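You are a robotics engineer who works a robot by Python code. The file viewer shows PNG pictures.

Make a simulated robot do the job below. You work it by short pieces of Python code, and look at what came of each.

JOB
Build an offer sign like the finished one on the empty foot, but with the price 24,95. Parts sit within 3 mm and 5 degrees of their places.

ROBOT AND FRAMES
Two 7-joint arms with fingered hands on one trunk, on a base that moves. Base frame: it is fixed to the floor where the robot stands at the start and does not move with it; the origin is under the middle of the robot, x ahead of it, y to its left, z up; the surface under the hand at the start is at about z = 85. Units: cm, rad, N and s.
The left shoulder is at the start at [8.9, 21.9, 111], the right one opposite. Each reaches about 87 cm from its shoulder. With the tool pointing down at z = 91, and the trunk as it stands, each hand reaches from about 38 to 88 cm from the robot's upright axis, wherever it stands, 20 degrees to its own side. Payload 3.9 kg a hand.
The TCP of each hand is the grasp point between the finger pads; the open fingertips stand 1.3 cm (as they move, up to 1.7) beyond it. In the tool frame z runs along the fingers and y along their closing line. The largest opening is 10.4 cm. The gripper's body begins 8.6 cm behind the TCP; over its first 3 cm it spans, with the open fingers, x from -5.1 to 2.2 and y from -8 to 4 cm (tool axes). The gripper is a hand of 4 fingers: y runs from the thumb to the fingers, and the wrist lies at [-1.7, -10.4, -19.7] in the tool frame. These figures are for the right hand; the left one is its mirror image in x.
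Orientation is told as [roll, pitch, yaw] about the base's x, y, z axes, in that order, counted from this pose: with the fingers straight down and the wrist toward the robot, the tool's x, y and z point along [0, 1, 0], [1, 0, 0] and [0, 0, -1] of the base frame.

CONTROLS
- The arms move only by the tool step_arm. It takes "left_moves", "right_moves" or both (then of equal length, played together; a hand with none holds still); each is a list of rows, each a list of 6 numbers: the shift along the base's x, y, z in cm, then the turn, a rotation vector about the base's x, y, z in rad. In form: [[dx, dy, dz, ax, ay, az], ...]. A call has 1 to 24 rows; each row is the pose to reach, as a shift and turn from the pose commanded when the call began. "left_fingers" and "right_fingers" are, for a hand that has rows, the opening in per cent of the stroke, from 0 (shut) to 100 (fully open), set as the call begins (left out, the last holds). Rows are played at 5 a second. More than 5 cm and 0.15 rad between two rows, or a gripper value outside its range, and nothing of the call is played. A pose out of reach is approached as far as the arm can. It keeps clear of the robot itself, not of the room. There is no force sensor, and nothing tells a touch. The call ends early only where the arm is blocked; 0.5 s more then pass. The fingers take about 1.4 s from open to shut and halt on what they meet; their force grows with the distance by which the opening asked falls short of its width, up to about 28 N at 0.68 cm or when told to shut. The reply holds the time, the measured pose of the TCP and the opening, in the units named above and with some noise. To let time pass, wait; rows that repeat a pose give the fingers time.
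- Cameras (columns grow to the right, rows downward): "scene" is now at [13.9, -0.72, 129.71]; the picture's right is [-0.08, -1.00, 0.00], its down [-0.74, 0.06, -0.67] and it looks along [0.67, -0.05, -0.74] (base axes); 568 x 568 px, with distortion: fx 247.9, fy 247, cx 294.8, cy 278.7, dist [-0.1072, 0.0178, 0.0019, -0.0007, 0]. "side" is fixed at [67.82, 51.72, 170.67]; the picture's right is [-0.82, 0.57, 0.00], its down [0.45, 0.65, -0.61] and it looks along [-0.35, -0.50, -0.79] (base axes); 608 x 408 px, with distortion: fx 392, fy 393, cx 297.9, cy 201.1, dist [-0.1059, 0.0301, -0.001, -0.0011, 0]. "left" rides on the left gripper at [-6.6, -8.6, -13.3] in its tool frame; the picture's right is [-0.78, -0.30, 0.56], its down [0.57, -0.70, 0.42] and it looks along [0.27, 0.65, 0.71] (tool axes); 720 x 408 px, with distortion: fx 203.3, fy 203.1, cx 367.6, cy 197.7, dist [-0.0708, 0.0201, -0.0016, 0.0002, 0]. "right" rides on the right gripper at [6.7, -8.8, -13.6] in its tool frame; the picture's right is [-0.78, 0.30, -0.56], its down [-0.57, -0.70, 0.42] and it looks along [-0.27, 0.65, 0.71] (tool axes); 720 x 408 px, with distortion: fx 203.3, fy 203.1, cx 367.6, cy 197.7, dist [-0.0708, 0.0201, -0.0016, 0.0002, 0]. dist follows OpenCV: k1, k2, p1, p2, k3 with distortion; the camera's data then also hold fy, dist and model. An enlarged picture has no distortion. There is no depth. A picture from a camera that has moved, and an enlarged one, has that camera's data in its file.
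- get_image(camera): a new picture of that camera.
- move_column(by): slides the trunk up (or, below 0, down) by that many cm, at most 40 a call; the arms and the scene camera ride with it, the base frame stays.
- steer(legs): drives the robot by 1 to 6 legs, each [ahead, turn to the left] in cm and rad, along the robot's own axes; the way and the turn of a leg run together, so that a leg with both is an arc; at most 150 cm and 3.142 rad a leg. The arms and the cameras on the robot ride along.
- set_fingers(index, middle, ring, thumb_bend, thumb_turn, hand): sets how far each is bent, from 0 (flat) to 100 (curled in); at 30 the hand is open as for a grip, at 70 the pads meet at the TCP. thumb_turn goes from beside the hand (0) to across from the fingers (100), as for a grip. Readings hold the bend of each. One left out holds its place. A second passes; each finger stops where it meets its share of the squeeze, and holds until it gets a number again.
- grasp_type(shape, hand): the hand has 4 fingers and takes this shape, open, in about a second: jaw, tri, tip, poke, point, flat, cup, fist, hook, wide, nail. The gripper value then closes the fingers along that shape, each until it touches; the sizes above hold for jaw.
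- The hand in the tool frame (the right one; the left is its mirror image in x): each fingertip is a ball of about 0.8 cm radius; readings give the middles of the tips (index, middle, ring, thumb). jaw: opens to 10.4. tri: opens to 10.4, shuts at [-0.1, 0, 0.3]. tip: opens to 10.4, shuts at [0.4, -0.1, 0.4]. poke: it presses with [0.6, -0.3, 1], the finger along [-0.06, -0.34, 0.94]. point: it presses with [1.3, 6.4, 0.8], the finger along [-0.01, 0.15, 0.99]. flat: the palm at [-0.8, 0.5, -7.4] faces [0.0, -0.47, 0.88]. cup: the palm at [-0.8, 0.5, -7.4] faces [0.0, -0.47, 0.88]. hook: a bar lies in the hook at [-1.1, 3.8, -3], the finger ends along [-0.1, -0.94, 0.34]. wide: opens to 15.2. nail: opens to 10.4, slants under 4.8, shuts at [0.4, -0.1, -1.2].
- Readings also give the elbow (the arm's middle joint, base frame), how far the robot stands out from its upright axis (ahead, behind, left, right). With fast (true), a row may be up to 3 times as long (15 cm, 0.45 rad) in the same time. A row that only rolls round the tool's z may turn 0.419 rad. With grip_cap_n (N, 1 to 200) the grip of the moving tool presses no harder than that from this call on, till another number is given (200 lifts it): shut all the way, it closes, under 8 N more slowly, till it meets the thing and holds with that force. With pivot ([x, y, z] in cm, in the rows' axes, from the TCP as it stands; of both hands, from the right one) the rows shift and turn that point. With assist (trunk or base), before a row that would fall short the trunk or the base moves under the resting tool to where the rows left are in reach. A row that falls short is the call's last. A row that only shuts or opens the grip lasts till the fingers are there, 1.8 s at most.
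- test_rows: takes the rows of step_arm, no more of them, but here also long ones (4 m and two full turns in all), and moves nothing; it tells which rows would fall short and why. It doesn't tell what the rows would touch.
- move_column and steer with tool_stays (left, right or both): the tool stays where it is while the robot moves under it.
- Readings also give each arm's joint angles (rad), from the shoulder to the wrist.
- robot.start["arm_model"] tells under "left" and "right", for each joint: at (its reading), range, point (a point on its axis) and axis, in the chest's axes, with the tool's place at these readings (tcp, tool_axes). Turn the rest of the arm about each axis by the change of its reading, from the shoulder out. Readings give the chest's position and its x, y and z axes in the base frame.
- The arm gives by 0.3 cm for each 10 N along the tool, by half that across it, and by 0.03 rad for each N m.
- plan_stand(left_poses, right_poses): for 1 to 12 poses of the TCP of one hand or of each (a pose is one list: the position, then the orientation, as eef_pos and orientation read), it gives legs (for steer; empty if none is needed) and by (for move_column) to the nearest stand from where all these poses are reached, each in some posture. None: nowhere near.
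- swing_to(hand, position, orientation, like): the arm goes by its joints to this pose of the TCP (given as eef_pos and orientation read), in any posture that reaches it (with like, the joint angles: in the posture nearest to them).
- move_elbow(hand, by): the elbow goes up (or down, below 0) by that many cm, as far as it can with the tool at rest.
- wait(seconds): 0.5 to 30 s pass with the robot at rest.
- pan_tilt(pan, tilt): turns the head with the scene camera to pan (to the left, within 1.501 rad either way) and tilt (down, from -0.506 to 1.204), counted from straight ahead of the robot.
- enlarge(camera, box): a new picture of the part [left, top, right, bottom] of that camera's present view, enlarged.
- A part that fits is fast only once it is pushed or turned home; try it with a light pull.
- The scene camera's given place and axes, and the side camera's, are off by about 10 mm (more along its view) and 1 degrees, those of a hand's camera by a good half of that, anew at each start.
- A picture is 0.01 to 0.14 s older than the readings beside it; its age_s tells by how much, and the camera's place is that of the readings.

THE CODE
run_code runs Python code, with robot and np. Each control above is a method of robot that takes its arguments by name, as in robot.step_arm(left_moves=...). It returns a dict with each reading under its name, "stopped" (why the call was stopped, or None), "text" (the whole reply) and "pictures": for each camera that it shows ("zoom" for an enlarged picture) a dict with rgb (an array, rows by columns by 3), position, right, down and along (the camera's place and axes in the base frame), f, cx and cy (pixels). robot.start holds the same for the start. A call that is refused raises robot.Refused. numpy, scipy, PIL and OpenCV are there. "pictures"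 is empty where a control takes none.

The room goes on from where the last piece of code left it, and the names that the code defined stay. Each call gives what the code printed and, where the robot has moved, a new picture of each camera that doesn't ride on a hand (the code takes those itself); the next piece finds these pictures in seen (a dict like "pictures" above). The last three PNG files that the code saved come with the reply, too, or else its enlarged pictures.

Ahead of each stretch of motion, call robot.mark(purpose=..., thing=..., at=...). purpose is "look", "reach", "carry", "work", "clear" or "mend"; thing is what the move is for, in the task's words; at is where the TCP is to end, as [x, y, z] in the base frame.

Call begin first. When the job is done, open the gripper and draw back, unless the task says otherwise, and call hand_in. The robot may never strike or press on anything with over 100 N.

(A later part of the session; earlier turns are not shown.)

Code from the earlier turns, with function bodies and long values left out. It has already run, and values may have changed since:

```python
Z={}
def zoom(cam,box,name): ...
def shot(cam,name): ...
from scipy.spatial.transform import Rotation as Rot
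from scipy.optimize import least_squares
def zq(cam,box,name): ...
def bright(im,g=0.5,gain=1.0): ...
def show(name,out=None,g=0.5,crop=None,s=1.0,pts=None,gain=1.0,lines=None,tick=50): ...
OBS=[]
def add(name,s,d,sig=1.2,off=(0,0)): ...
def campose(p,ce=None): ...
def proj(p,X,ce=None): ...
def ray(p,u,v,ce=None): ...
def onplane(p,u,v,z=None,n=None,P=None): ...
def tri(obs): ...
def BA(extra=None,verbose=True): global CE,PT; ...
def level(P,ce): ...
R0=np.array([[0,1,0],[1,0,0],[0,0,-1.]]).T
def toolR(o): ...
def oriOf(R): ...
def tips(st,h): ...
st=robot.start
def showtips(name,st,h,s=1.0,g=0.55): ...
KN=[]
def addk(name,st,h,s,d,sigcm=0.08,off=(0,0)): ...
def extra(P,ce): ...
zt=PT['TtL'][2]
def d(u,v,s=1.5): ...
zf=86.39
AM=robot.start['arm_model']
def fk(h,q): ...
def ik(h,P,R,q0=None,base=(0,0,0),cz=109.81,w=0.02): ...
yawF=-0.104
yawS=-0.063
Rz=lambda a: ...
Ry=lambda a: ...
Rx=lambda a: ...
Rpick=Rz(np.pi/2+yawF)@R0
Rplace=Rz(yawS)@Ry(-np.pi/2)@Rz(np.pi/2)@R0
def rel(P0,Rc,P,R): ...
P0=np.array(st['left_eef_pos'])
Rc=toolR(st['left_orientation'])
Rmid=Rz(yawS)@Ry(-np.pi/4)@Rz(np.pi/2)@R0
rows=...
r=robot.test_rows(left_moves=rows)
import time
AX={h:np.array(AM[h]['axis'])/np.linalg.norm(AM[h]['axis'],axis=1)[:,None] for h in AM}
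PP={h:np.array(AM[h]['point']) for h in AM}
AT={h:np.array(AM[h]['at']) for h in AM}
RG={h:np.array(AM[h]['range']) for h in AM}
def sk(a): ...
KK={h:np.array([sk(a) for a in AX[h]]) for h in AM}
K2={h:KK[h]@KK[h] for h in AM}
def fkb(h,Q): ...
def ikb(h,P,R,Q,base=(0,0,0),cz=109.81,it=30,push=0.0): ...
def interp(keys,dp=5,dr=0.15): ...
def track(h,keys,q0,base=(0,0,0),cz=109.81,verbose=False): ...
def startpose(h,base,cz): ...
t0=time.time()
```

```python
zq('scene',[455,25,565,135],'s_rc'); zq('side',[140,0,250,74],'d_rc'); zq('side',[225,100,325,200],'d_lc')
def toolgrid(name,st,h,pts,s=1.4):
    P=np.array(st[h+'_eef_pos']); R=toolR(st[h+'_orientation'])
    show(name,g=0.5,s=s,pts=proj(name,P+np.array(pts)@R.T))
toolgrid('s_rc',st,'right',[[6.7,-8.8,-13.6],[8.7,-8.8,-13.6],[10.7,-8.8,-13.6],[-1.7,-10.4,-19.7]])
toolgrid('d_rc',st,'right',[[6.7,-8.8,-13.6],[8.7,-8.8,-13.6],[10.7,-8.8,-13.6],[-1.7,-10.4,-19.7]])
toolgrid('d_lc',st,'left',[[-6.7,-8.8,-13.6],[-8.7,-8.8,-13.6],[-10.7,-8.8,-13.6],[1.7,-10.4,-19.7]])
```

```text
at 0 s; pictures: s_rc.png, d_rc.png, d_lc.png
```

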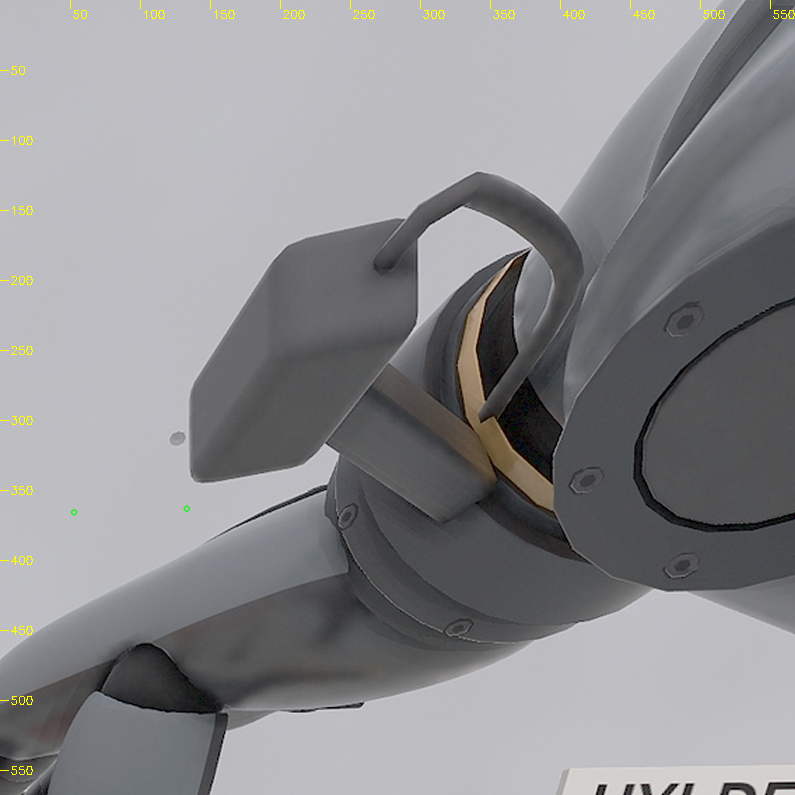

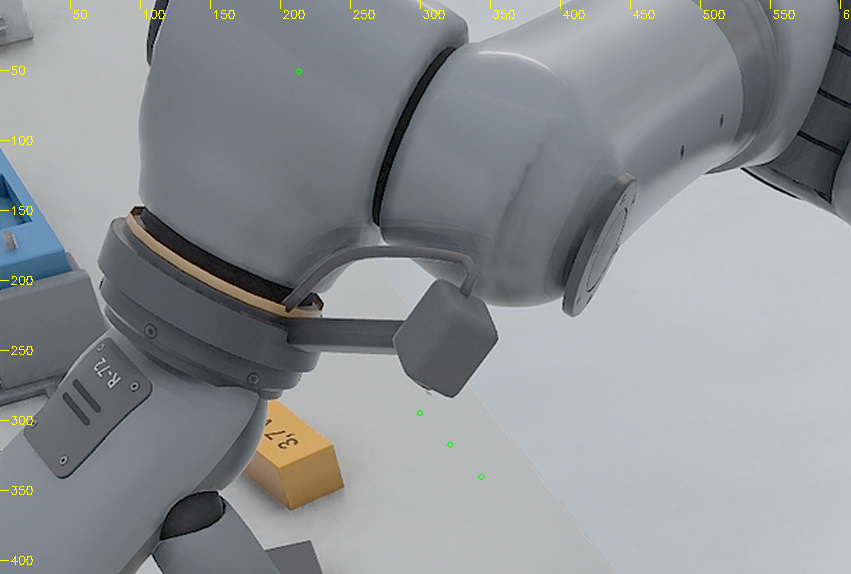

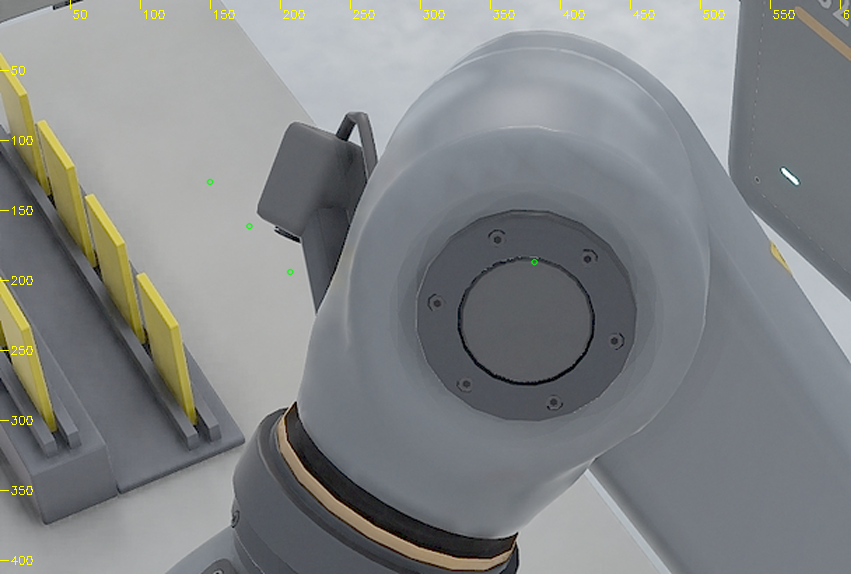

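```python
P=np.array(st['right_eef_pos']); R=toolR(st['right_orientation'])
for a,b in (((384,264),(466,295)),((280,252),(497,338)),((190,395),(450,397))):
    X=tri([('s_rc',*d(*a,1.4)),('d_rc',*d(*b,1.4))]); print((X-P)@R,proj('s_rc',X)*1.4,proj('d_rc',X)*1.4)
SC=np.mean([PT[k] for k in ('SiFL','SiFR','SiBR','SiBL','SoFL','SoFR','SoBR','SoBL')],0); print('socket',SC)
def tile(n): return (PT['n%dL'%n]+PT['n%dR'%n])/2
yawT=-0.089
slot=lambda i: SC+Rz(yawS)@np.array([0,7.5-5*i,0])
for h in ('right','left'):
  for roll in (0,0.25,0.5):
    ro=roll if h=='right' else -roll
    for base in ((0,0,0),(0,0,0.25),(0,0,0.5)) if h=='right' else ((0,0,0),(0,0,-0.3)):
      for cz in (110,122):
        out=[]
        for n,i in ((2,0),(4,1)):
            Ra=Rz(yawT)@Rx(ro)@R0; Rb=Rz(yawS)@Rx(ro)@R0
            w,m,q,el=track(h,[startpose(h,base,cz),(tile(n)+[0,0,5],Ra),(tile(n)-[0,0,1],Ra)],AT[h],base,cz)
            w2,m2,q,el=track(h,[(tile(n)-[0,0,1],Ra),(tile(n)+[0,0,9],Ra),([*slot(i)[:2],113],Rb),([*slot(i)[:2],106.5],Rb)],q,base,cz)
            out.append('%d: %.1f %.2f | %.1f %.2f'%(n,w,m,w2,m2))
        print(h,roll,base,cz,out,np.round(q,2))
```

```text
[  6.912 -10.856 -16.598] [385.473 262.055] [465.87  295.573]
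[  8.757 -10.856 -16.496] [258.193 275.492] [495.745 327.247]
[  8.088  -9.352 -14.878] [172.096 413.651] [448.35  386.943]
socket [47.706 32.761 89.853]
right 0 (0, 0, 0) 110 ['2: 14.9 0.00 | 17.1 0.00', '4: 0.0 0.11 | 17.2 0.00'] [ 2.45 -0.4  -1.33  0.03  1.62 -1.5   1.09]
right 0 (0, 0, 0) 122 ['2: 11.2 0.00 | 43.5 0.00', '4: 0.0 0.10 | 8.5 0.00'] [ 2.1  -0.34 -1.57  0.84  1.46 -1.36  1.71]
right 0 (0, 0, 0.25) 110 ['2: 10.9 0.00 | 22.4 0.00', '4: 11.8 0.00 | 12.1 0.00'] [ 2.23  0.12 -1.61  1.17  1.65 -1.49  1.77]
right 0 (0, 0, 0.25) 122 ['2: 10.5 0.00 | 34.7 0.00', '4: 4.6 0.00 | 19.2 0.00'] [ 2.    0.07 -1.64  1.28  1.41 -1.43  1.95]
right 0 (0, 0, 0.5) 110 ['2: 24.6 0.00 | 31.9 0.00', '4: 31.9 0.00 | 41.7 0.00'] [ 2.2   0.48 -1.72  1.51  1.66 -1.51  1.94]
right 0 (0, 0, 0.5) 122 ['2: 25.0 0.00 | 40.3 0.00', '4: 27.4 0.00 | 38.4 0.00'] [ 1.94  0.44 -1.71  1.6   1.4  -1.49  2.12]
right 0.25 (0, 0, 0) 110 ['2: 8.5 0.00 | 16.9 0.00', '4: 0.0 0.17 | 2.2 0.00'] [ 2.18 -0.03 -1.42  1.16  1.44 -1.31  1.87]
right 0.25 (0, 0, 0) 122 ['2: 7.2 0.00 | 59.6 0.00', '4: 0.0 0.16 | 8.5 0.00'] [ 1.91 -0.11 -1.48  1.23  1.14 -1.28  2.01]
right 0.25 (0, 0, 0.25) 110 ['2: 14.6 0.00 | 25.1 0.00', '4: 10.9 0.00 | 11.6 0.00'] [ 2.09  0.31 -1.5   1.48  1.4  -1.39  2.04]
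right 0.25 (0, 0, 0.25) 122 ['2: 7.2 0.00 | 36.1 0.00', '4: 3.6 0.00 | 31.4 0.00'] [ 1.82  0.24 -1.54  1.54  1.11 -1.37  2.17]
right 0.25 (0, 0, 0.5) 110 ['2: 29.9 0.00 | 47.8 0.00', '4: 39.3 0.00 | 40.9 0.00'] [ 2.05  0.66 -1.58  1.76  1.4  -1.45  2.18]
right 0.25 (0, 0, 0.5) 122 ['2: 28.3 0.00 | 37.1 0.00', '4: 25.5 0.00 | 34.9 0.00'] [-1.15  2.57  1.33  1.95  1.22 -1.27  2.43]
right 0.5 (0, 0, 0) 110 ['2: 1.2 0.00 | 52.2 0.00', '4: 0.0 0.22 | 4.4 0.00'] [ 1.99  0.11 -1.35  1.43  1.14 -1.22  2.13]
right 0.5 (0, 0, 0) 122 ['2: 0.9 0.00 | 70.7 0.00', '4: 0.0 0.22 | 10.3 0.00'] [ 1.66  0.   -1.4   1.44  0.79 -1.24  2.18]
right 0.5 (0, 0, 0.25) 110 ['2: 23.9 0.00 | 28.9 0.00', '4: 8.4 0.00 | 15.4 0.00'] [ 1.86  0.43 -1.37  1.69  1.08 -1.35  2.25]
right 0.5 (0, 0, 0.25) 122 ['2: 8.2 0.00 | 59.9 0.00', '4: 1.9 0.00 | 52.6 0.00'] [-0.03  2.57  0.6   2.25  2.86  0.52  0.8 ]
right 0.5 (0, 0, 0.5) 110 ['2: 43.4 0.00 | 42.9 0.00', '4: 30.7 0.00 | 37.2 0.00'] [ 1.83  0.78 -1.43  1.95  1.1  -1.42  2.37]
right 0.5 (0, 0, 0.5) 122 ['2: 27.5 0.00 | 47.0 0.00', '4: 22.7 0.00 | 43.2 0.00'] [-0.23  2.57  0.41  2.19  2.86  0.45  1.08]
left 0 (0, 0, 0) 110 ['2: 0.0 0.12 | 0.9 0.00', '4: 31.5 0.00 | 29.0 0.00'] [ 1.79  2.12 -1.5   2.35  1.65 -1.1   0.6 ]
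left 0 (0, 0, 0) 122 ['2: 3.5 0.00 | 9.6 0.00', '4: 41.1 0.00 | 92.8 0.00'] [ 0.81 -0.4  -2.27  0.03  0.95 -1.   -3.  ]
left 0 (0, 0, -0.3) 110 ['2: 0.0 0.17 | 10.9 0.00', '4: 0.0 0.17 | 5.0 0.00'] [ 1.88  2.57 -1.54  2.45  1.67 -1.26  0.44]
left 0 (0, 0, -0.3) 122 ['2: 0.0 0.18 | 30.5 0.00', '4: 0.0 0.06 | 19.7 0.00'] [ 1.47  2.57 -1.73  2.51  1.4  -0.75  0.53]
left 0.25 (0, 0, 0) 110 ['2: 0.0 0.18 | 3.0 0.00', '4: 4.8 0.00 | 5.7 0.00'] [ 1.71  2.16 -1.45  2.25  1.93 -0.98  0.48]
left 0.25 (0, 0, 0) 122 ['2: 0.0 0.14 | 11.0 0.00', '4: 14.4 0.00 | 9.4 0.00'] [ 1.59  2.15 -1.73  2.35  1.66 -0.66  0.53]
left 0.25 (0, 0, -0.3) 110 ['2: 0.0 0.18 | 14.5 0.00', '4: 0.0 0.18 | 7.1 0.00'] [ 1.81  2.57 -1.51  2.34  1.94 -1.16  0.36]
left 0.25 (0, 0, -0.3) 122 ['2: 0.0 0.19 | 37.5 0.00', '4: 0.0 0.19 | 24.0 0.00'] [ 1.34  2.57 -1.62  2.43  1.94 -0.62  0.23]
left 0.5 (0, 0, 0) 110 ['2: 0.0 0.18 | 5.2 0.00', '4: 0.0 0.17 | 0.0 0.02'] [ 1.52  2.18 -1.33  2.14  2.28 -0.9   0.31]
left 0.5 (0, 0, 0) 122 ['2: 0.0 0.19 | 11.6 0.00', '4: 0.0 0.02 | 5.6 0.00'] [ 1.43  2.13 -1.58  2.21  2.2  -0.59  0.19]
left 0.5 (0, 0, -0.3) 110 ['2: 0.0 0.19 | 20.4 0.00', '4: 0.0 0.19 | 9.9 0.00'] [ 1.73  2.57 -1.52  2.21  2.23 -1.09  0.25]
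left 0.5 (0, 0, -0.3) 122 ['2: 0.0 0.20 | 27.3 0.00', '4: 0.0 0.20 | 23.5 0.00'] [ 1.33  2.57 -1.64  2.25  2.43 -0.66 -0.09]
at 0 s; pictures: none, as the robot has not moved
```

```python
rng=np.random.default_rng(0)
def best(h,P,R,base,cz,N=12):
    Q=AT[h]+rng.normal(size=(N,7))*0.5; Q[:,0]=np.linspace(0.2,2.4,N); Q[:,2]=np.linspace(-0.2,-2,N); Q=np.clip(Q,RG[h][:,0]+.05,RG[h][:,1]-.05)
    Q,e,m,pts=ikb(h,P,R,Q,base,cz,it=22,push=0.3)
    m=np.where((e<0.1)&(Q[:,5]<0.3),m,-e*0.01); i=m.argmax(); return m[i],Q[i],pts[i,3]
t0=time.time(); res=[]
for h in ('right','left'):
  sg=1 if h=='right' else -1
  for roll in (0,0.3,0.5):
    for bx in (0,-6,-12):
      for hd in (0,0.2*sg):
        for cz in (100,110,120):
            Ra=Rz(yawT)@Rx(sg*roll)@R0; Rb=Rz(yawS)@Rx(sg*roll)@R0; base=(bx,0,hd)
            ms=[best(h,P,R,base,cz)[0] for P,R in ((tile(5)-[0,0,1],Ra),(tile(2)-[0,0,1],Ra),(tile(4)-[0,0,1],Ra),([*slot(0)[:2],112],Rb),([*slot(3)[:2],107],Rb))]
            res.append((min(ms),h,roll,base,cz,np.round(ms,2)))
res.sort(key=lambda r:-r[0])
for r in res[:45]: print(*r[1:])
print(time.time()-t0)
```

```text
left 0.5 (-12, 0, -0.2) 100 [0.53 0.77 0.39 0.6  0.59]
left 0.5 (-6, 0, -0.2) 100 [0.38 0.75 0.5  0.45 0.46]
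left 0.5 (-12, 0, -0.2) 110 [0.57 0.67 0.36 0.57 0.5 ]
right 0.5 (-12, 0, 0.2) 120 [0.32 0.37 0.72 0.48 0.79]
left 0.3 (-6, 0, -0.2) 100 [0.45 0.65 0.3  0.47 0.45]
left 0.3 (0, 0, -0.2) 100 [0.33 0.65 0.38 0.31 0.29]
left 0.5 (-6, 0, -0.2) 110 [0.41 0.66 0.44 0.42 0.29]
left 0.3 (-6, 0, -0.2) 110 [0.45 0.58 0.28 0.45 0.26]
left 0.5 (0, 0, -0.2) 100 [0.25 0.65 0.53 0.31 0.3 ]
left 0.5 (0, 0, 0) 100 [0.41 0.54 0.25 0.56 0.36]
left 0.5 (-12, 0, -0.2) 120 [0.7  0.59 0.25 0.69 0.42]
left 0.5 (-6, 0, -0.2) 120 [0.58 0.56 0.34 0.63 0.21]
right 0.5 (-6, 0, 0) 120 [0.18 0.28 0.6  0.23 0.79]
left 0.5 (0, 0, 0) 110 [0.45 0.4  0.18 0.66 0.2 ]
right 0.5 (-6, 0, 0.2) 120 [0.18 0.22 0.54 0.57 0.61]
left 0.3 (-6, 0, -0.2) 120 [0.57 0.47 0.18 0.54 0.17]
left 0.5 (-6, 0, 0) 100 [0.52 0.53 0.13 0.63 0.53]
left 0.5 (0, 0, -0.2) 110 [0.32 0.59 0.46 0.41 0.11]
left 0.5 (-6, 0, 0) 110 [0.58 0.43 0.09 0.77 0.38]
right 0.5 (0, 0, 0) 120 [0.08 0.14 0.44 0.32 0.63]
left 0.3 (0, 0, -0.2) 110 [0.34 0.55 0.33 0.45 0.08]
right 0.5 (-12, 0, 0.2) 110 [0.06 0.29 0.69 0.44 0.81]
left 0.5 (0, 0, 0) 120 [0.56 0.29 0.05 0.52 0.12]
right 0.5 (0, 0, 0.2) 120 [0.05 0.09 0.4  0.6  0.48]
left 0.3 (0, 0, 0) 100 [0.48 0.44 0.03 0.58 0.36]
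left 0.5 (0, 0, -0.2) 120 [0.47 0.52 0.35 0.46 0.03]
right 0.3 (-6, 0, 0.2) 120 [0.02 0.15 0.44 0.4  0.7 ]
left 0.3 (0, 0, 0) 110 [0.49 0.32 0.   0.54 0.16]
right 0.3 (-12, 0, 0.2) 120 [ 0.15  0.36  0.46 -0.    0.89]
left 0.3 (-12, 0, -0.2) 110 [ 0.61  0.58 -0.    0.56  0.48]
left 0.3 (-12, 0, -0.2) 120 [ 0.7   0.48 -0.01  0.75  0.37]
left 0 (0, 0, -0.2) 100 [ 0.52  0.45 -0.01  0.35  0.25]
left 0.3 (-12, 0, -0.2) 100 [ 0.59  0.65 -0.01  0.58  0.62]
left 0.3 (0, 0, -0.2) 120 [ 0.46  0.43  0.22  0.36 -0.01]
right 0.5 (-12, 0, 0) 120 [ 0.31  0.43  0.79 -0.01  0.75]
right 0.5 (-6, 0, 0) 110 [-0.02  0.19  0.47  0.19  0.82]
right 0.3 (-12, 0, 0.2) 110 [-0.02  0.14  0.6  -0.02  0.85]
right 0.5 (-12, 0, 0.2) 100 [ 0.08  0.06  0.55 -0.02  0.87]
left 0.5 (-12, 0, 0) 100 [ 0.7   0.5  -0.03  0.64  0.72]
left 0.3 (-6, 0, 0) 100 [ 0.62  0.42 -0.03  0.65  0.5 ]
right 0.5 (-6, 0, 0) 100 [-0.01  0.22  0.63 -0.03  0.83]
left 0 (-6, 0, -0.2) 110 [ 0.6   0.38 -0.03  0.43  0.2 ]
right 0.5 (-6, 0, 0.2) 110 [-0.03 -0.02  0.16  0.58  0.64]
right 0.3 (-6, 0, 0) 110 [-0.03  0.08  0.49 -0.03  0.76]
left 0 (-6, 0, -0.2) 100 [ 0.63  0.45 -0.04  0.48  0.41]
21.40139627456665
at 0 s; pictures: none, as the robot has not moved
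```

```python
r=robot.get_image(camera='right'); print(r['text'][:600]); print(r['pictures']['right']['position'])
STEM0=np.array([47.9,6.35]); yawF=-0.106
udir=np.array([np.cos(yawF),np.sin(yawF),0])
tilt=0.11
Rpick=Rz(yawF)@Ry(tilt)@Rz(np.pi/2)@R0
Rplace=Rz(yawS)@Ry(tilt-np.pi/2)@Rz(np.pi/2)@R0
print(Rpick,Rplace)
G=np.array([*STEM0,86.6])-2.4*udir
robot.mark(purpose='reach',thing='stem of the sign frame',at=[float(x) for x in G])
r=robot.grasp_type(shape='tri',hand='right'); print(r['text']); S=r
P0=np.array(S['right_eef_pos']); Rc=toolR(S['right_orientation'])
rows=[rel(P0,Rc,G+[0,0,8],Rpick),rel(P0,Rc,G,Rpick),rel(P0,Rc,G+[0,0,8],Rpick),rel(P0,Rc,[47.7,32.8,101],Rplace),rel(P0,Rc,[47.7,32.8,95.5],Rplace)]
print(robot.test_rows(right_moves=rows)['text'])
PL=np.array(S['left_eef_pos']); RL=toolR(S['left_orientation'])
print(robot.test_rows(right_moves=rows,left_moves=[rel(PL,RL,[48,52,122],RL)]*5)['text'])
```

```text
taken
[ 43.36 -22.1  125.96]
[[-0.988  0.106 -0.109]
 [ 0.105  0.994  0.012]
 [ 0.11  -0.    -0.994]] [[-0.11   0.063  0.992]
 [ 0.007  0.998 -0.063]
 [-0.994  0.    -0.11 ]]
time_s: 0.9
left_eef_pos: [59.0, 21.31, 118.05]
left_orientation: [-0.001, 0.0, 0.001]
left_finger_gap: 10.35
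left_shape: jaw
left_bend: [30.0, 30.0, 30.0, 30.0, 98.0]
left_fingertips: [[-1.18, 5.86, 0.26], [1.03, 5.99, 0.37], [3.42, 6.06, -0.05], [-0.05, -5.98, 0.11]]
left_joint angles: [1.213, 0.871, -0.29, 1.812, 1.007, -2.011, 0.738]
left_elbow: [33.24, 37.67, 109.67]
right_eef_pos: [52.11, -28.94, 112.3]
right_orientation: [0.003, -0.001, -0.001]
right_finger_gap: 10.41
right_shape: tri
right_bend: [30.0, 30.0, 93.0, 30.0, 98.0]
right_fingertips: [[1.19, 5.81, 0.29], [-1.08, 5.96, 0.35], [-2.97, -0.71, -5.09], [0.01, -6.02, 0.08]]
right_joint angles: [1.014, 1.714, -0.457, 2.169, 1.58, -1.422, 0.833]
right_elbow: [15.18, -49.24, 118.77]
trunk travel left (down, up): [-55.0, 39.0]
robot x, y, heading: [0.03, 0.07, -0.003]
stands out: [66.8, 23.5, 45.9, 56.6]
chest position: [0.1, -0.06, 109.81]
chest axes: [[1.0, 0.0, -0.0001], [0.0, 1.0, 0.0], [0.0001, 0.0, 1.0]]
head pan, tilt: [-0.079, 0.836]
every row is in reach
right fingertips at the last pose, as now bent (base frame): [[48.3, 38.7, 94.3], [48.6, 38.7, 96.6], [42.9, 32.4, 99.1], [47.4, 26.8, 95.5]]
every row is in reach
left fingertips at the last pose, as now bent (base frame): [[53.9, 51.0, 121.6], [54.0, 53.3, 121.5], [54.0, 55.7, 121.9], [42.0, 52.1, 121.8]]
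right fingertips at the last pose, as now bent (base frame): [[48.3, 38.7, 94.3], [48.6, 38.7, 96.6], [42.9, 32.4, 99.1], [47.4, 26.8, 95.5]]
at 1 s; pictures: scene, side
```

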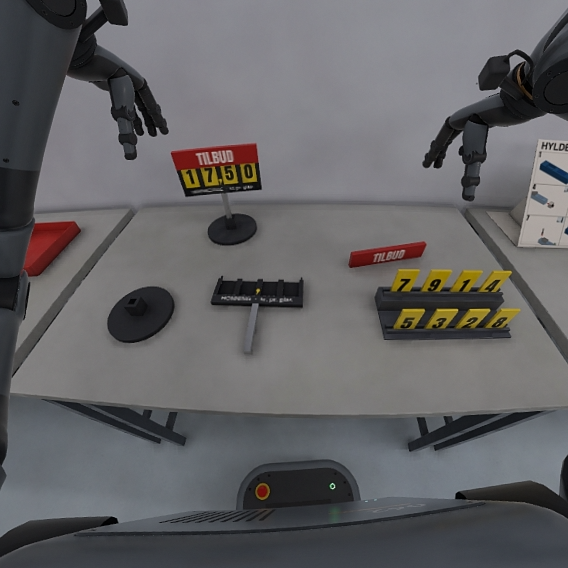

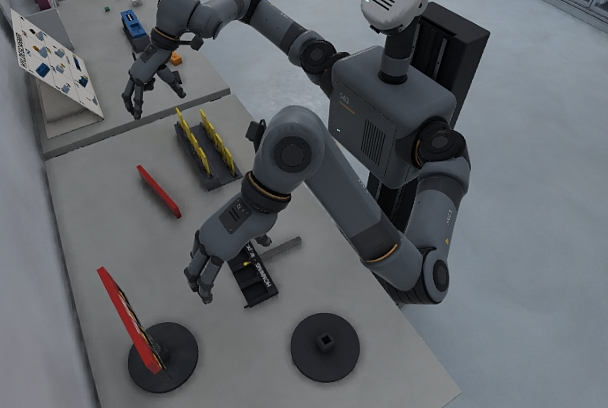

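```python
CMD={h:(np.array(S[h+'_eef_pos']),toolR(S[h+'_orientation'])) for h in ('left','right')}
LOG=[]
def curve(keys,n=400,blend=0.25):
    # dense path through keys (P,R) with rounded corners
    R0_=keys[0][1]; V=np.array([np.r_[P,30*Rot.from_matrix(R@R0_.T).as_rotvec()] for P,R in keys],float)
    pts=[V[0]]
    for i in range(1,len(V)-1):
        a,b,c=V[i-1],V[i],V[i+1]; la,lc=np.linalg.norm(b-a),np.linalg.norm(c-b)
        r=min(0.5*la,0.5*lc,blend*max(la,lc))
        p0=b+(a-b)*r/la; p1=b+(c-b)*r/lc
        for t in np.linspace(0,1,12): pts.append((1-t)**2*p0+2*t*(1-t)*b+t*t*p1)
    pts.append(V[-1]); pts=np.array(pts)
    dl=np.maximum(np.linalg.norm(np.diff(pts[:,:3],axis=0),axis=1),np.linalg.norm(np.diff(pts[:,3:],axis=0),axis=1)*(5/4.5))
    s=np.r_[0,np.cumsum(dl)]
    return s,pts,R0_
def prof(n,ramp=3):
    v=np.minimum(1,np.minimum((np.arange(n)+0.7)/ramp,(n-np.arange(n)-0.4)/ramp)); return np.cumsum(v)/v.sum(),v.max()/v.sum()
def plan(paths,v=4.3,n=None,ramp=3):
    cur={h:curve([CMD[h]]+list(k)) for h,k in paths.items()}
    L=max(c[0][-1] for c in cur.values())
    if n is None:
        n=1
        while prof(n,ramp)[1]*L>v: n+=1
    u=prof(n,ramp)[0]; out={}
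    for h,(s,pts,Ra) in cur.items():
        V=np.array([np.interp(u*s[-1],s,pts[:,j]) for j in range(6)]).T
        out[h]=[(x[:3],Rot.from_rotvec(x[3:]/30).as_matrix()@Ra) for x in V]
    return out
def report(r,hs=('left','right')):
    for h in hs:
        P=np.array(r[h+'_eef_pos']); R=toolR(r[h+'_orientation'])
        print(h,'pos',P,'err',np.round(P-CMD[h][0],2),np.round(Rot.from_matrix(R@CMD[h][1].T).as_rotvec(),3),'gap',r[h+'_finger_gap'],'elbow',r[h+'_elbow'],'q',r[h+'_joint angles'])
        print('   tips',r[h+'_fingertips'])
    print('t',r['time_s'],'stopped',r['stopped'],'chest',r['chest position'],r['robot x, y, heading'])
def play(out,quiet=False,**kw):
    global S
    n=len(next(iter(out.values()))); i=0
    while i<n:
        j=min(n,i+24); args={h+'_moves':[rel(*CMD[h],P,R) for P,R in k[i:j]] for h,k in out.items()}
        r=robot.step_arm(**args,**kw); S=r; LOG.append(r['text'])
        for h,k in out.items(): CMD[h]=k[j-1]
        if r['stopped']: print('STOPPED',r['stopped'],r['text']); break
        i=j
    if not quiet: report(r,list(out))
    return r
def go(v=4.3,n=None,ramp=3,left=None,right=None,quiet=False,**kw):
    return play(plan({h:k for h,k in (('left',left),('right',right)) if k is not None},v,n,ramp),quiet,**kw)
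def test(out):
    n=len(next(iter(out.values()))); idx=np.unique(np.round(np.linspace(0,n-1,min(n,24))).astype(int))
    print(n,'rows;',robot.test_rows(**{h+'_moves':[rel(*CMD[h],*k[i]) for i in idx] for h,k in out.items()})['text'])
out=plan({'right':[([47,-6,104],Rz(-0.5)@Rpick),(G+[0,0,6],Rpick)],'left':[([47,52,122],CMD['left'][1])]})
test(out)
play(out,right_fingers=32)
zq('right',[130,90,470,330],'r1'); show('r1',g=0.6,s=1.3)
```

```text
15 rows; every row is in reach
left fingertips at the last pose, as now bent (base frame): [[52.9, 51.0, 121.6], [53.0, 53.3, 121.5], [53.0, 55.7, 121.9], [41.0, 52.1, 121.8]]
right fingertips at the last pose, as now bent (base frame): [[44.9, 12.6, 92.5], [47.2, 12.4, 92.1], [49.0, 5.5, 97.4], [44.9, 0.6, 92.6]]
right pos [45.57  6.65 92.9 ] err [0.06 0.05 0.3 ] [0.    0.002 0.   ] gap 3.35 elbow [33.9, -35.35, 103.78] q [1.112, 0.764, -0.904, 2.042, 1.557, -1.199, -0.033]
   tips [[0.93, 2.3, 0.4], [-1.05, 2.48, 0.28], [-3.05, -0.67, -5.41], [-0.01, -2.5, 0.32]]
left pos [ 46.95  52.16 121.81] err [-0.05  0.16 -0.19] [0. 0. 0.] gap 10.35 elbow [12.82, 50.33, 115.88] q [0.504, 1.662, 0.351, 1.58, 1.604, -1.761, 0.166]
   tips [[-1.18, 5.86, 0.26], [1.03, 5.99, 0.37], [3.42, 6.06, -0.05], [-0.05, -5.98, 0.11]]
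t 4.4 stopped None chest [-0.06, 0.03, 109.83] [0.03, 0.07, -0.003]
at 4 s; pictures: scene, side, r1.png
```

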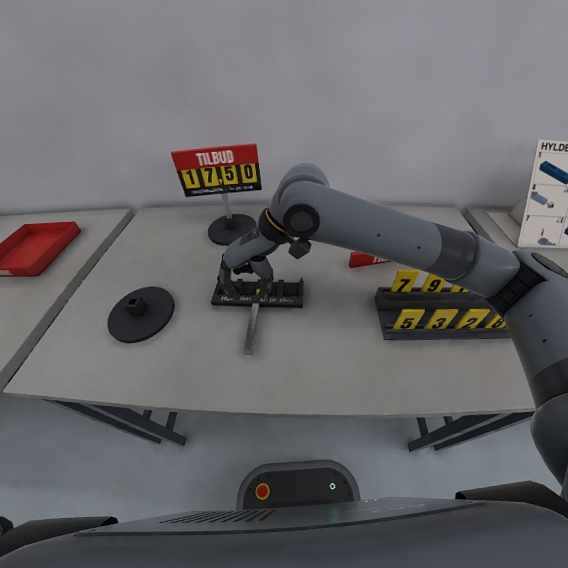

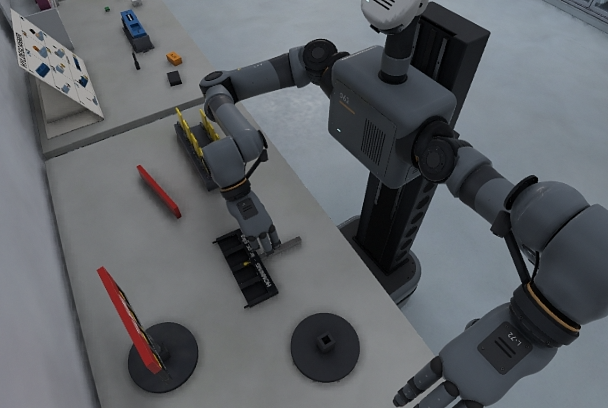

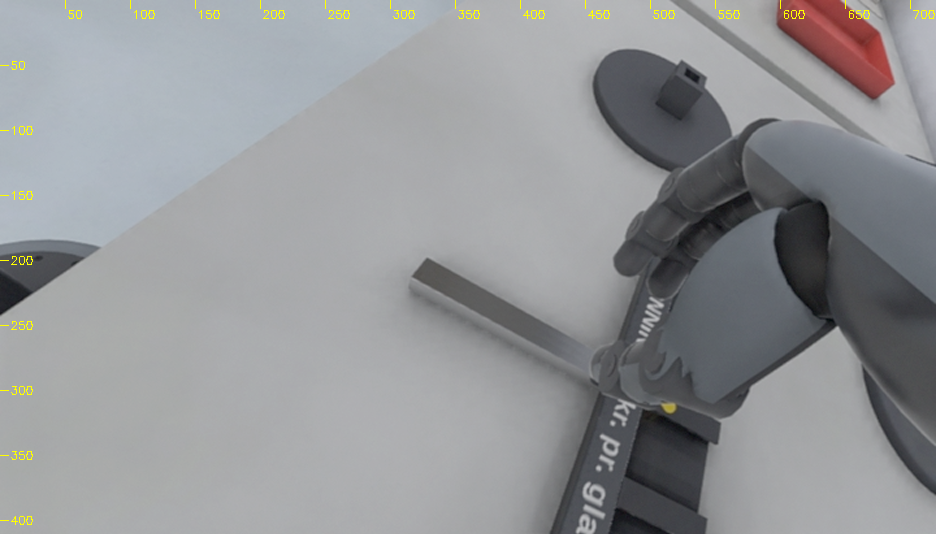

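```python
S1=S
zq('right',[230,180,370,270],'r1_stem'); show('r1_stem',g=0.7,s=1.4)
zq('right',[360,95,440,150],'r1_sock'); show('r1_sock',g=0.45,s=1.4)
zq('right',[290,255,450,408],'r1_fr'); show('r1_fr',g=0.45,s=1.6)
for n in ('r1_stem','r1_sock','r1_fr'):
    s=1.6 if n=='r1_fr' else 1.4
    print(n,{k:np.round(proj(n,X)*s).tolist() for k,X in PT.items() if np.all(proj(n,X)>0) and np.all(proj(n,X)<[720,411])})
```

```text
r1_stem {'TtL': [358.0, 162.0], 'TtR': [310.0, 222.0], 'TbL': [346.0, 200.0]}
r1_sock {'SoFL': [453.0, 182.0], 'SoFR': [428.0, 253.0], 'SoBR': [562.0, 343.0], 'SiFL': [481.0, 216.0], 'SiFR': [469.0, 255.0], 'SiBR': [537.0, 302.0], 'SiBL': [548.0, 262.0], 'SoBL': [581.0, 267.0]}
r1_fr {'D1R': [773.0, 10.0], 'D2L': [758.0, 116.0], 'D2R': [751.0, 159.0], 'comma': [623.0, 57.0], 'FfBR': [399.0, 489.0], 'FfTR': [690.0, 604.0], 'D4L': [698.0, 544.0], 'D3L': [733.0, 298.0], 'D3R': [724.0, 354.0]}
at 4 s; pictures: r1_stem.png, r1_sock.png, r1_fr.png
```

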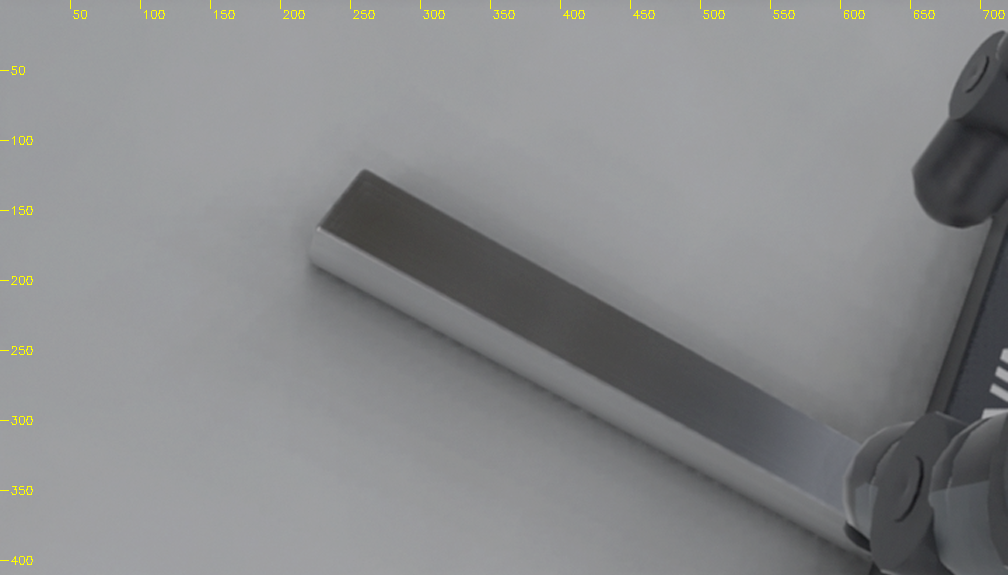

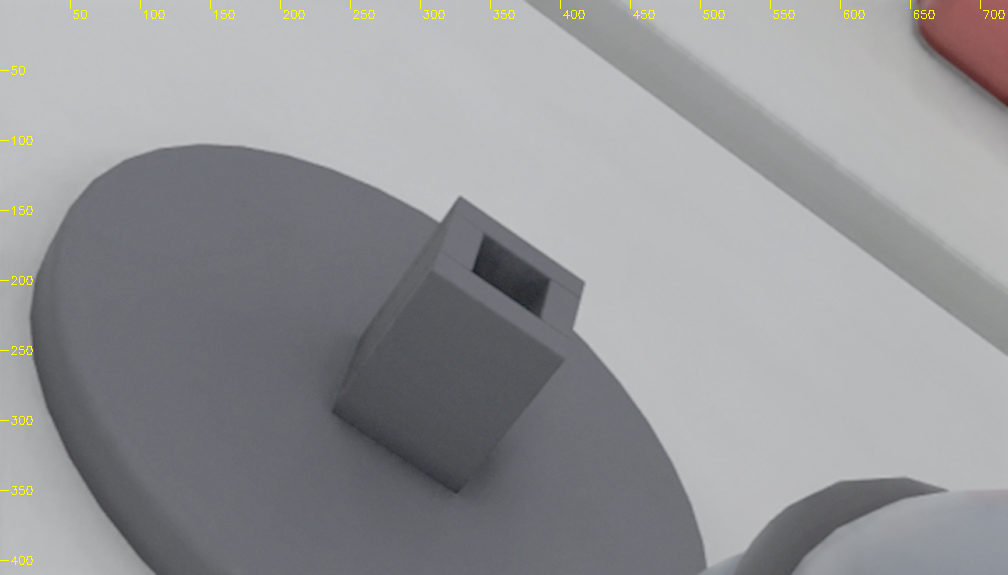

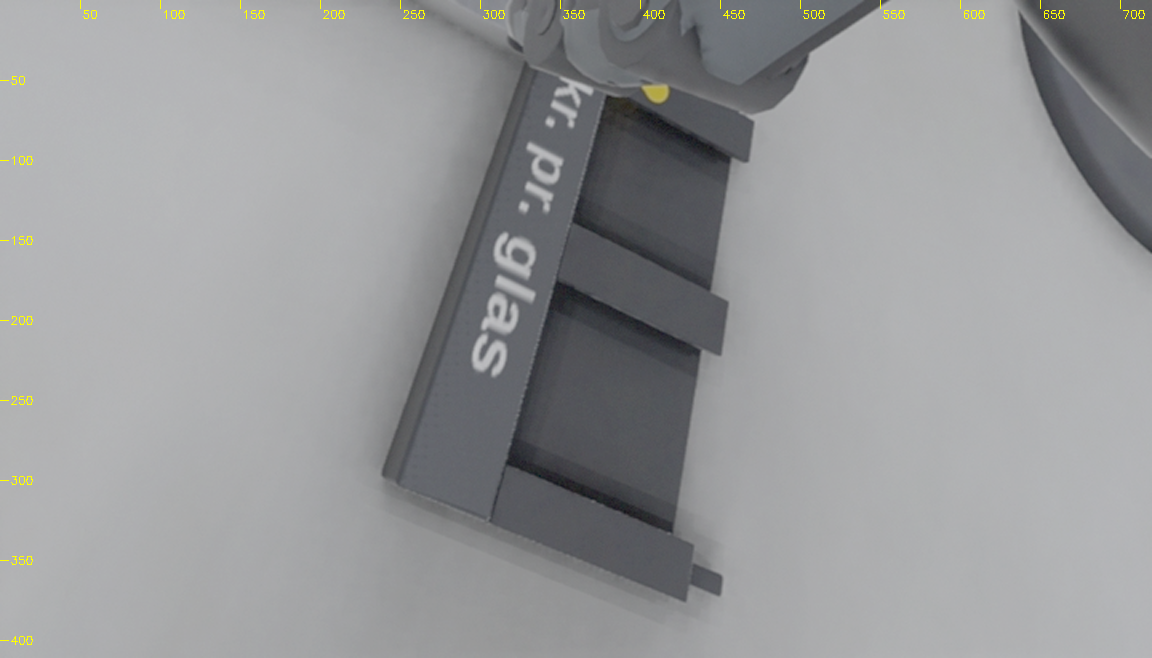

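```python
zq('scene',[210,250,280,320],'s1_t'); showtips('s1_t',S,'right',s=1.5)
zq('side',[205,215,310,315],'d1_t'); showtips('d1_t',S,'right',s=2)
zq('right',[330,170,420,260],'r1_t'); showtips('r1_t',S,'right',s=1.5)
for n,s in (('s1_t',1.5),('d1_t',2),('r1_t',1.5)): print(n,np.round(proj(n,tips(S,'right'))*s).tolist())
```

```text
s1_t [[332.0, 584.0], [347.0, 493.0], [513.0, 148.0], [637.0, 546.0]]
d1_t [[751.0, 248.0], [692.0, 284.0], [543.0, 135.0], [649.0, 139.0]]
r1_t [[502.0, 253.0], [618.0, 315.0], [1031.0, 449.0], [454.0, 589.0]]
at 4 s; pictures: s1_t.png, d1_t.png, r1_t.png
```

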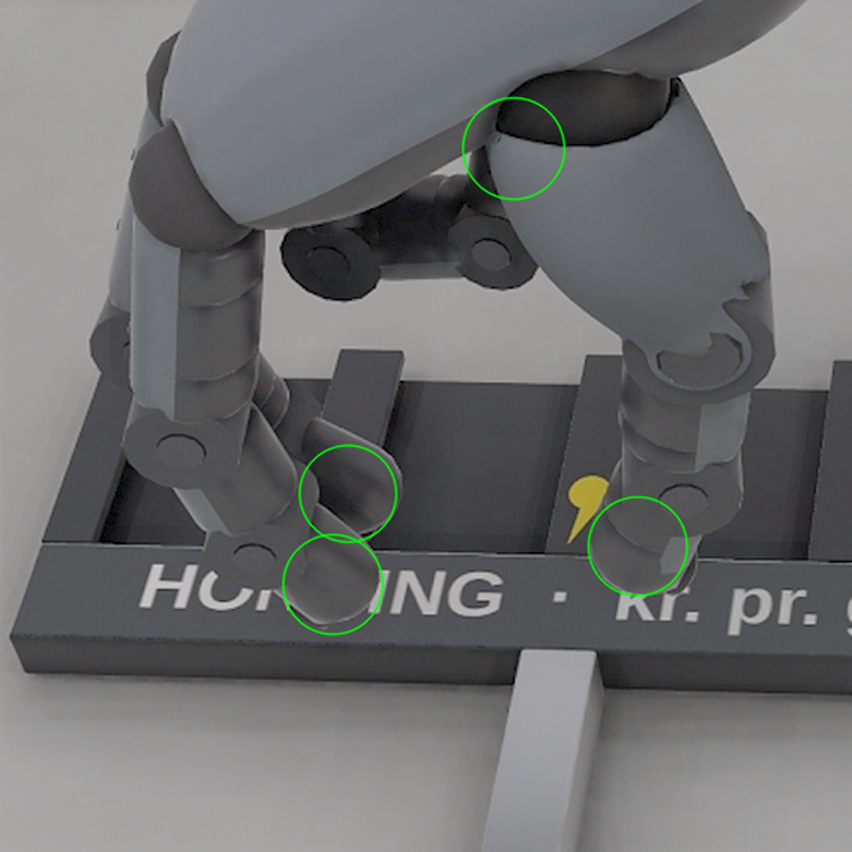

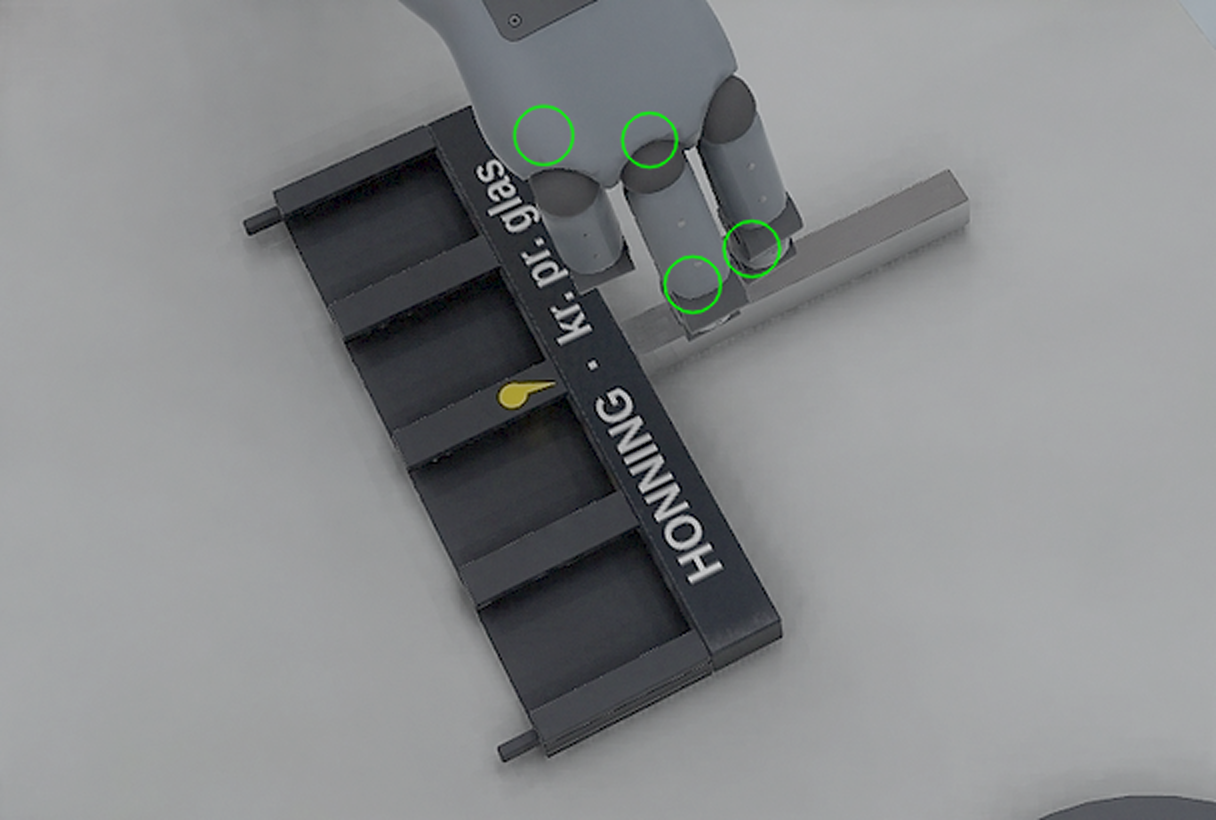

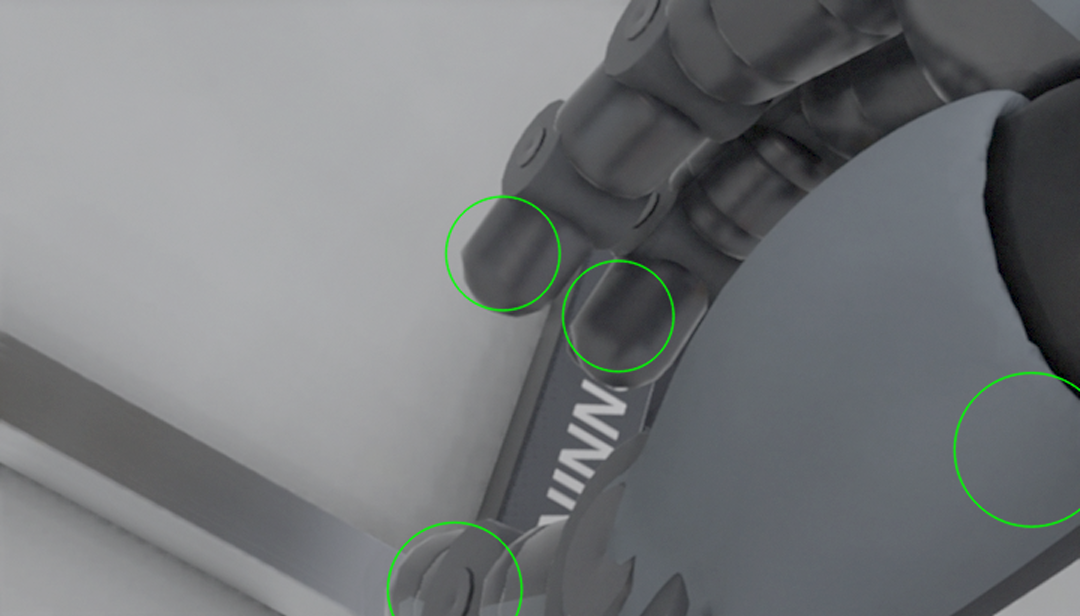

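```python
add('r1_stem',1.4,dict(TtL=(365,168),TtR=(316,228),TbR=(309,263)),2)
add('s_stem',1.5,dict(TbR=(418,769)),2)
add('r1_sock',1.4,dict(SoFL=(460,196),SoFR=(434,266),SoBR=(566,359),SoBL=(585,283),SiFL=(484,234),SiFR=(472,273),SiBR=(541,316),SiBL=(551,279)),2)
add('r1_fr',1.6,dict(FfBR=(399,484),FfTR=(686,601),D4L=(694,545),D3L=(728,301),D3R=(720,355),D2L=(754,120),D2R=(748,162)),1.5)
add('d1_t',2,dict(FfBL=(781,618),FbBL=(782,638),FfTL=(543,739),FfTR=(274,191),comma=(555,384),TtL=(968,199),TtR=(950,169),TbL=(968,225)),1.2)
OBS[:]=[o for o in OBS if not (o[0]=='r_frame' and o[1] in('FfBR','FfTR'))]
addk('s1_t',S1,'right',1.5,{0:(335,580),1:(354,489),3:(641,548)})
addk('r1_t',S1,'right',1.5,{0:(516,263),1:(625,334)})
BA(extra)
for n,X,uv,s,k in KN[-5:]: print(n,np.round((proj(n,X)-uv)*k,2))
for k,v in PT.items():
    if k[0] in 'FTSDc' or k[:2]=='Hb': print(k,np.round(v,2))
def sim(h,keys,q0,base=(0,0,0),cz=109.81,step=3):
    Q=np.array([q0]); out=[]
    for P,R in interp(keys,step,0.1):
        Q,e,m,pts=ikb(h,P,R,Q,base,cz,it=5); out.append((P,Q[0].copy(),e[0],m[0],pts[0,3],pts[0,5]))
    return out
o=sim('right',[(np.array(st['right_eef_pos']),toolR(st['right_orientation'])),([47,-6,104],Rz(-0.5)@Rpick),(G+[0,0,6],Rpick)],AT['right']); print('min-norm',o[-1][1],o[-1][4])
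for x in sim('right',[CMD['right'],(G,Rpick),(G+[0,0,8],Rpick),([47.7,32.8,101],Rplace),([47.7,32.8,95.5],Rplace)],S['right_joint angles']): print(*x)
```

```text
scene [ 0.201 -0.592  0.414  0.011 -0.025  0.001] [0.072 0.082 0.03  0.002 0.001 0.001]
side [-0.15  -0.266  0.439  0.001 -0.002  0.002] [0.119 0.122 0.105 0.002 0.001 0.001]
left [ 0.342 -0.292 -1.867 -0.005  0.     0.002] [0.069 0.085 0.072 0.002 0.002 0.001]
right [-0.141  0.231 -0.882 -0.001 -0.004  0.011] [0.039 0.057 0.04  0.002 0.001 0.001]
s_head rms 0.62 []
d_head rms 0.50 []
r_head rms 0.67 []
s_frameL rms 0.61 []
s_frameR rms 0.41 []
l_frame rms 0.79 []
r_frame rms 1.24 [('D1R', [0.2, -3.0])]
d_frameL rms 0.70 []
s_foot rms 0.64 []
d_sock rms 0.49 []
l_sock rms 0.52 []
s_sign rms 0.81 []
d_sign rms 0.93 []
l_sign rms 0.66 []
s_digL rms 0.45 []
s_digR rms 0.32 []
d_dig rms 0.69 []
r_dig rms 0.74 []
s_stem rms 0.25 []
d_stem rms 0.25 []
r1_stem rms 0.40 []
r1_sock rms 1.08 []
r1_fr rms 0.76 []
d1_t rms 0.52 []
s1_t [-0.01  0.06]
s1_t [-0.08  0.07]
s1_t [-0.02 -0.04]
r1_t [-0.15  0.  ]
r1_t [-0.08 -0.12]
HbFL [ 58.42 -16.98  85.22]
HbBL [ 59.56 -16.81  85.23]
HbFR [ 61.25 -37.43  85.22]
FfBL [49.11 16.59 86.42]
FbBL [49.12 16.59 85.23]
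FfTL [56.49 15.8  86.35]
D1L [55.99 11.17 86.35]
D1R [55.87  9.9  86.32]
D2L [55.41  6.21 86.37]
D2R [55.26  4.92 86.34]
comma [50.45  6.34 86.43]
FfBR [46.89 -3.88 86.39]
FfTR [54.19 -4.68 86.36]
D4L [54.31 -3.72 86.35]
D3L [54.87  1.25 86.37]
D3R [54.71 -0.03 86.36]
SoFL [46.44 34.31 89.73]
SoFR [46.26 31.47 89.79]
SoBR [49.11 31.28 89.78]
SiFL [47.07 33.58 89.79]
SiFR [47.   32.08 89.81]
SiBR [48.48 32.01 89.81]
SiBL [48.57 33.48 89.8 ]
SoBL [49.29 34.11 89.76]
TtL [36.64  8.28 86.67]
TtR [36.49  6.96 86.65]
TbL [36.6   8.28 85.18]
TbR [36.48  6.96 85.2 ]
min-norm [ 1.115  0.77  -0.914  2.044  1.561 -1.19  -0.034] [ 33.734 -35.475 104.443]
[45.513  6.604 89.6  ] [ 1.064  0.759 -0.95   2.04   1.504 -1.156 -0.056] 1.1701810937409594e-10 0.47335592493110124 [ 33.235 -35.557 102.913] [ 48.213  -4.191 108.959]
[45.513  6.604 86.6  ] [ 1.023  0.749 -0.993  2.027  1.454 -1.115 -0.08 ] 1.2640846384760686e-10 0.4857906486645467 [ 32.754 -35.606 101.638] [ 48.213  -4.191 105.959]
[45.513  6.604 89.267] [ 1.06   0.758 -0.955  2.039  1.498 -1.152 -0.058] 9.234050432883068e-11 0.47430128882486144 [ 33.182 -35.568 102.769] [ 48.213  -4.191 108.625]
[45.513  6.604 91.933] [ 1.098  0.764 -0.916  2.043  1.544 -1.188 -0.039] 7.708883851314199e-11 0.4698089135670567 [ 33.605 -35.45  103.924] [ 48.213  -4.191 111.292]
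[45.513  6.604 94.6  ] [ 1.138  0.768 -0.878  2.041  1.59  -1.224 -0.021] 6.661199563840542e-11 0.472333639669134 [ 34.018 -35.254 105.105] [ 48.213  -4.191 113.959]
[45.65   8.241 95.   ] [ 1.173  0.744 -0.919  2.073  1.478 -1.198  0.023] 4.7055653238341775e-11 0.4404915102267921 [ 34.587 -34.366 105.62 ] [ 46.464  -2.388 114.62 ]
[45.787  9.878 95.4  ] [ 1.208  0.716 -0.963  2.097  1.36  -1.179  0.068] 4.9382183621354064e-11 0.4162052216119152 [ 35.163 -33.335 106.11 ] [ 44.698  -0.588 115.094]
[45.923 11.516 95.8  ] [ 1.244  0.683 -1.01   2.113  1.239 -1.169  0.114] 5.408424264887371e-11 0.4001439935296336 [ 35.731 -32.157 106.566] [ 42.934   1.208 115.38 ]
[46.06  13.153 96.2  ] [ 1.278  0.645 -1.059  2.121  1.116 -1.167  0.157] 6.072345361733679e-11 0.3927661452125948 [ 36.273 -30.835 106.982] [ 41.189   2.998 115.48 ]
[46.197 14.79  96.6  ] [ 1.312  0.602 -1.108  2.119  0.993 -1.171  0.197] 6.735048029642056e-11 0.39428903833166595 [ 36.769 -29.379 107.361] [ 39.483   4.781 115.397]
[46.333 16.427 97.   ] [ 1.345  0.555 -1.158  2.109  0.873 -1.182  0.233] 7.139650933961044e-11 0.4047169254833132 [ 37.199 -27.807 107.715] [ 37.833   6.555 115.134]
[46.47  18.065 97.4  ] [ 1.378  0.505 -1.207  2.089  0.757 -1.195  0.263] 7.142616120366913e-11 0.4239026885770576 [ 37.546 -26.14  108.055] [ 36.255   8.32  114.699]
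[46.607 19.702 97.8  ] [ 1.41   0.453 -1.256  2.062  0.647 -1.211  0.289] 6.796660656742111e-11 0.45161104608952085 [ 37.797 -24.4   108.393] [ 34.767  10.073 114.1  ]
[46.743 21.339 98.2  ] [ 1.443  0.399 -1.303  2.026  0.542 -1.227  0.311] 6.234179910766517e-11 0.48756706049073495 [ 37.941 -22.609 108.733] [ 33.385  11.814 113.346]
[46.88  22.976 98.6  ] [ 1.475  0.343 -1.35   1.982  0.444 -1.242  0.329] 5.600107877722039e-11 0.5314911856755491 [ 37.97  -20.784 109.076] [ 32.122  13.542 112.448]
[47.017 24.614 99.   ] [ 1.507  0.287 -1.396  1.93   0.352 -1.256  0.345] 4.9921502681384454e-11 0.583128113127082 [ 37.88  -18.939 109.419] [ 30.993  15.255 111.419]
[47.153 26.251 99.4  ] [ 1.539  0.229 -1.44   1.871  0.267 -1.268  0.358] 4.468973155380951e-11 0.6308246715670565 [ 37.666 -17.087 109.752] [ 30.009  16.954 110.273]
[47.29  27.888 99.8  ] [ 1.571  0.171 -1.483  1.804  0.188 -1.277  0.37 ] 4.090934944584828e-11 0.5724886541401975 [ 37.327 -15.237 110.065] [ 29.181  18.638 109.024]
[ 47.427  29.525 100.2  ] [ 1.602  0.112 -1.525  1.731  0.115 -1.283  0.382] 3.943584545676667e-11 0.5130416951144677 [ 36.86  -13.394 110.342] [ 28.519  20.305 107.688]
[ 47.563  31.163 100.6  ] [ 1.633  0.051 -1.566  1.649  0.048 -1.287  0.393] 4.207616842373259e-11 0.45222055430772945 [ 36.262 -11.565 110.568] [ 28.031  21.956 106.283]
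[ 47.7  32.8 101. ] [ 1.662 -0.012 -1.607  1.56  -0.013 -1.287  0.405] 5.298849302760721e-11 0.3896281160019142 [ 35.529  -9.753 110.721] [ 27.721  23.591 104.825]
[47.7  32.8  98.25] [ 1.629 -0.036 -1.658  1.527 -0.054 -1.282  0.449] 3.8893128891181487e-11 0.36547709783342075 [ 35.318  -9.477 109.48 ] [ 27.721  23.591 102.074]
[47.7 32.8 95.5] [ 1.596 -0.063 -1.71   1.488 -0.092 -1.275  0.494] 4.583040999423254e-11 0.3388181102602672 [ 35.021  -9.154 108.222] [27.721 23.591 99.324]
at 4 s; pictures: none, as the robot has not moved
```

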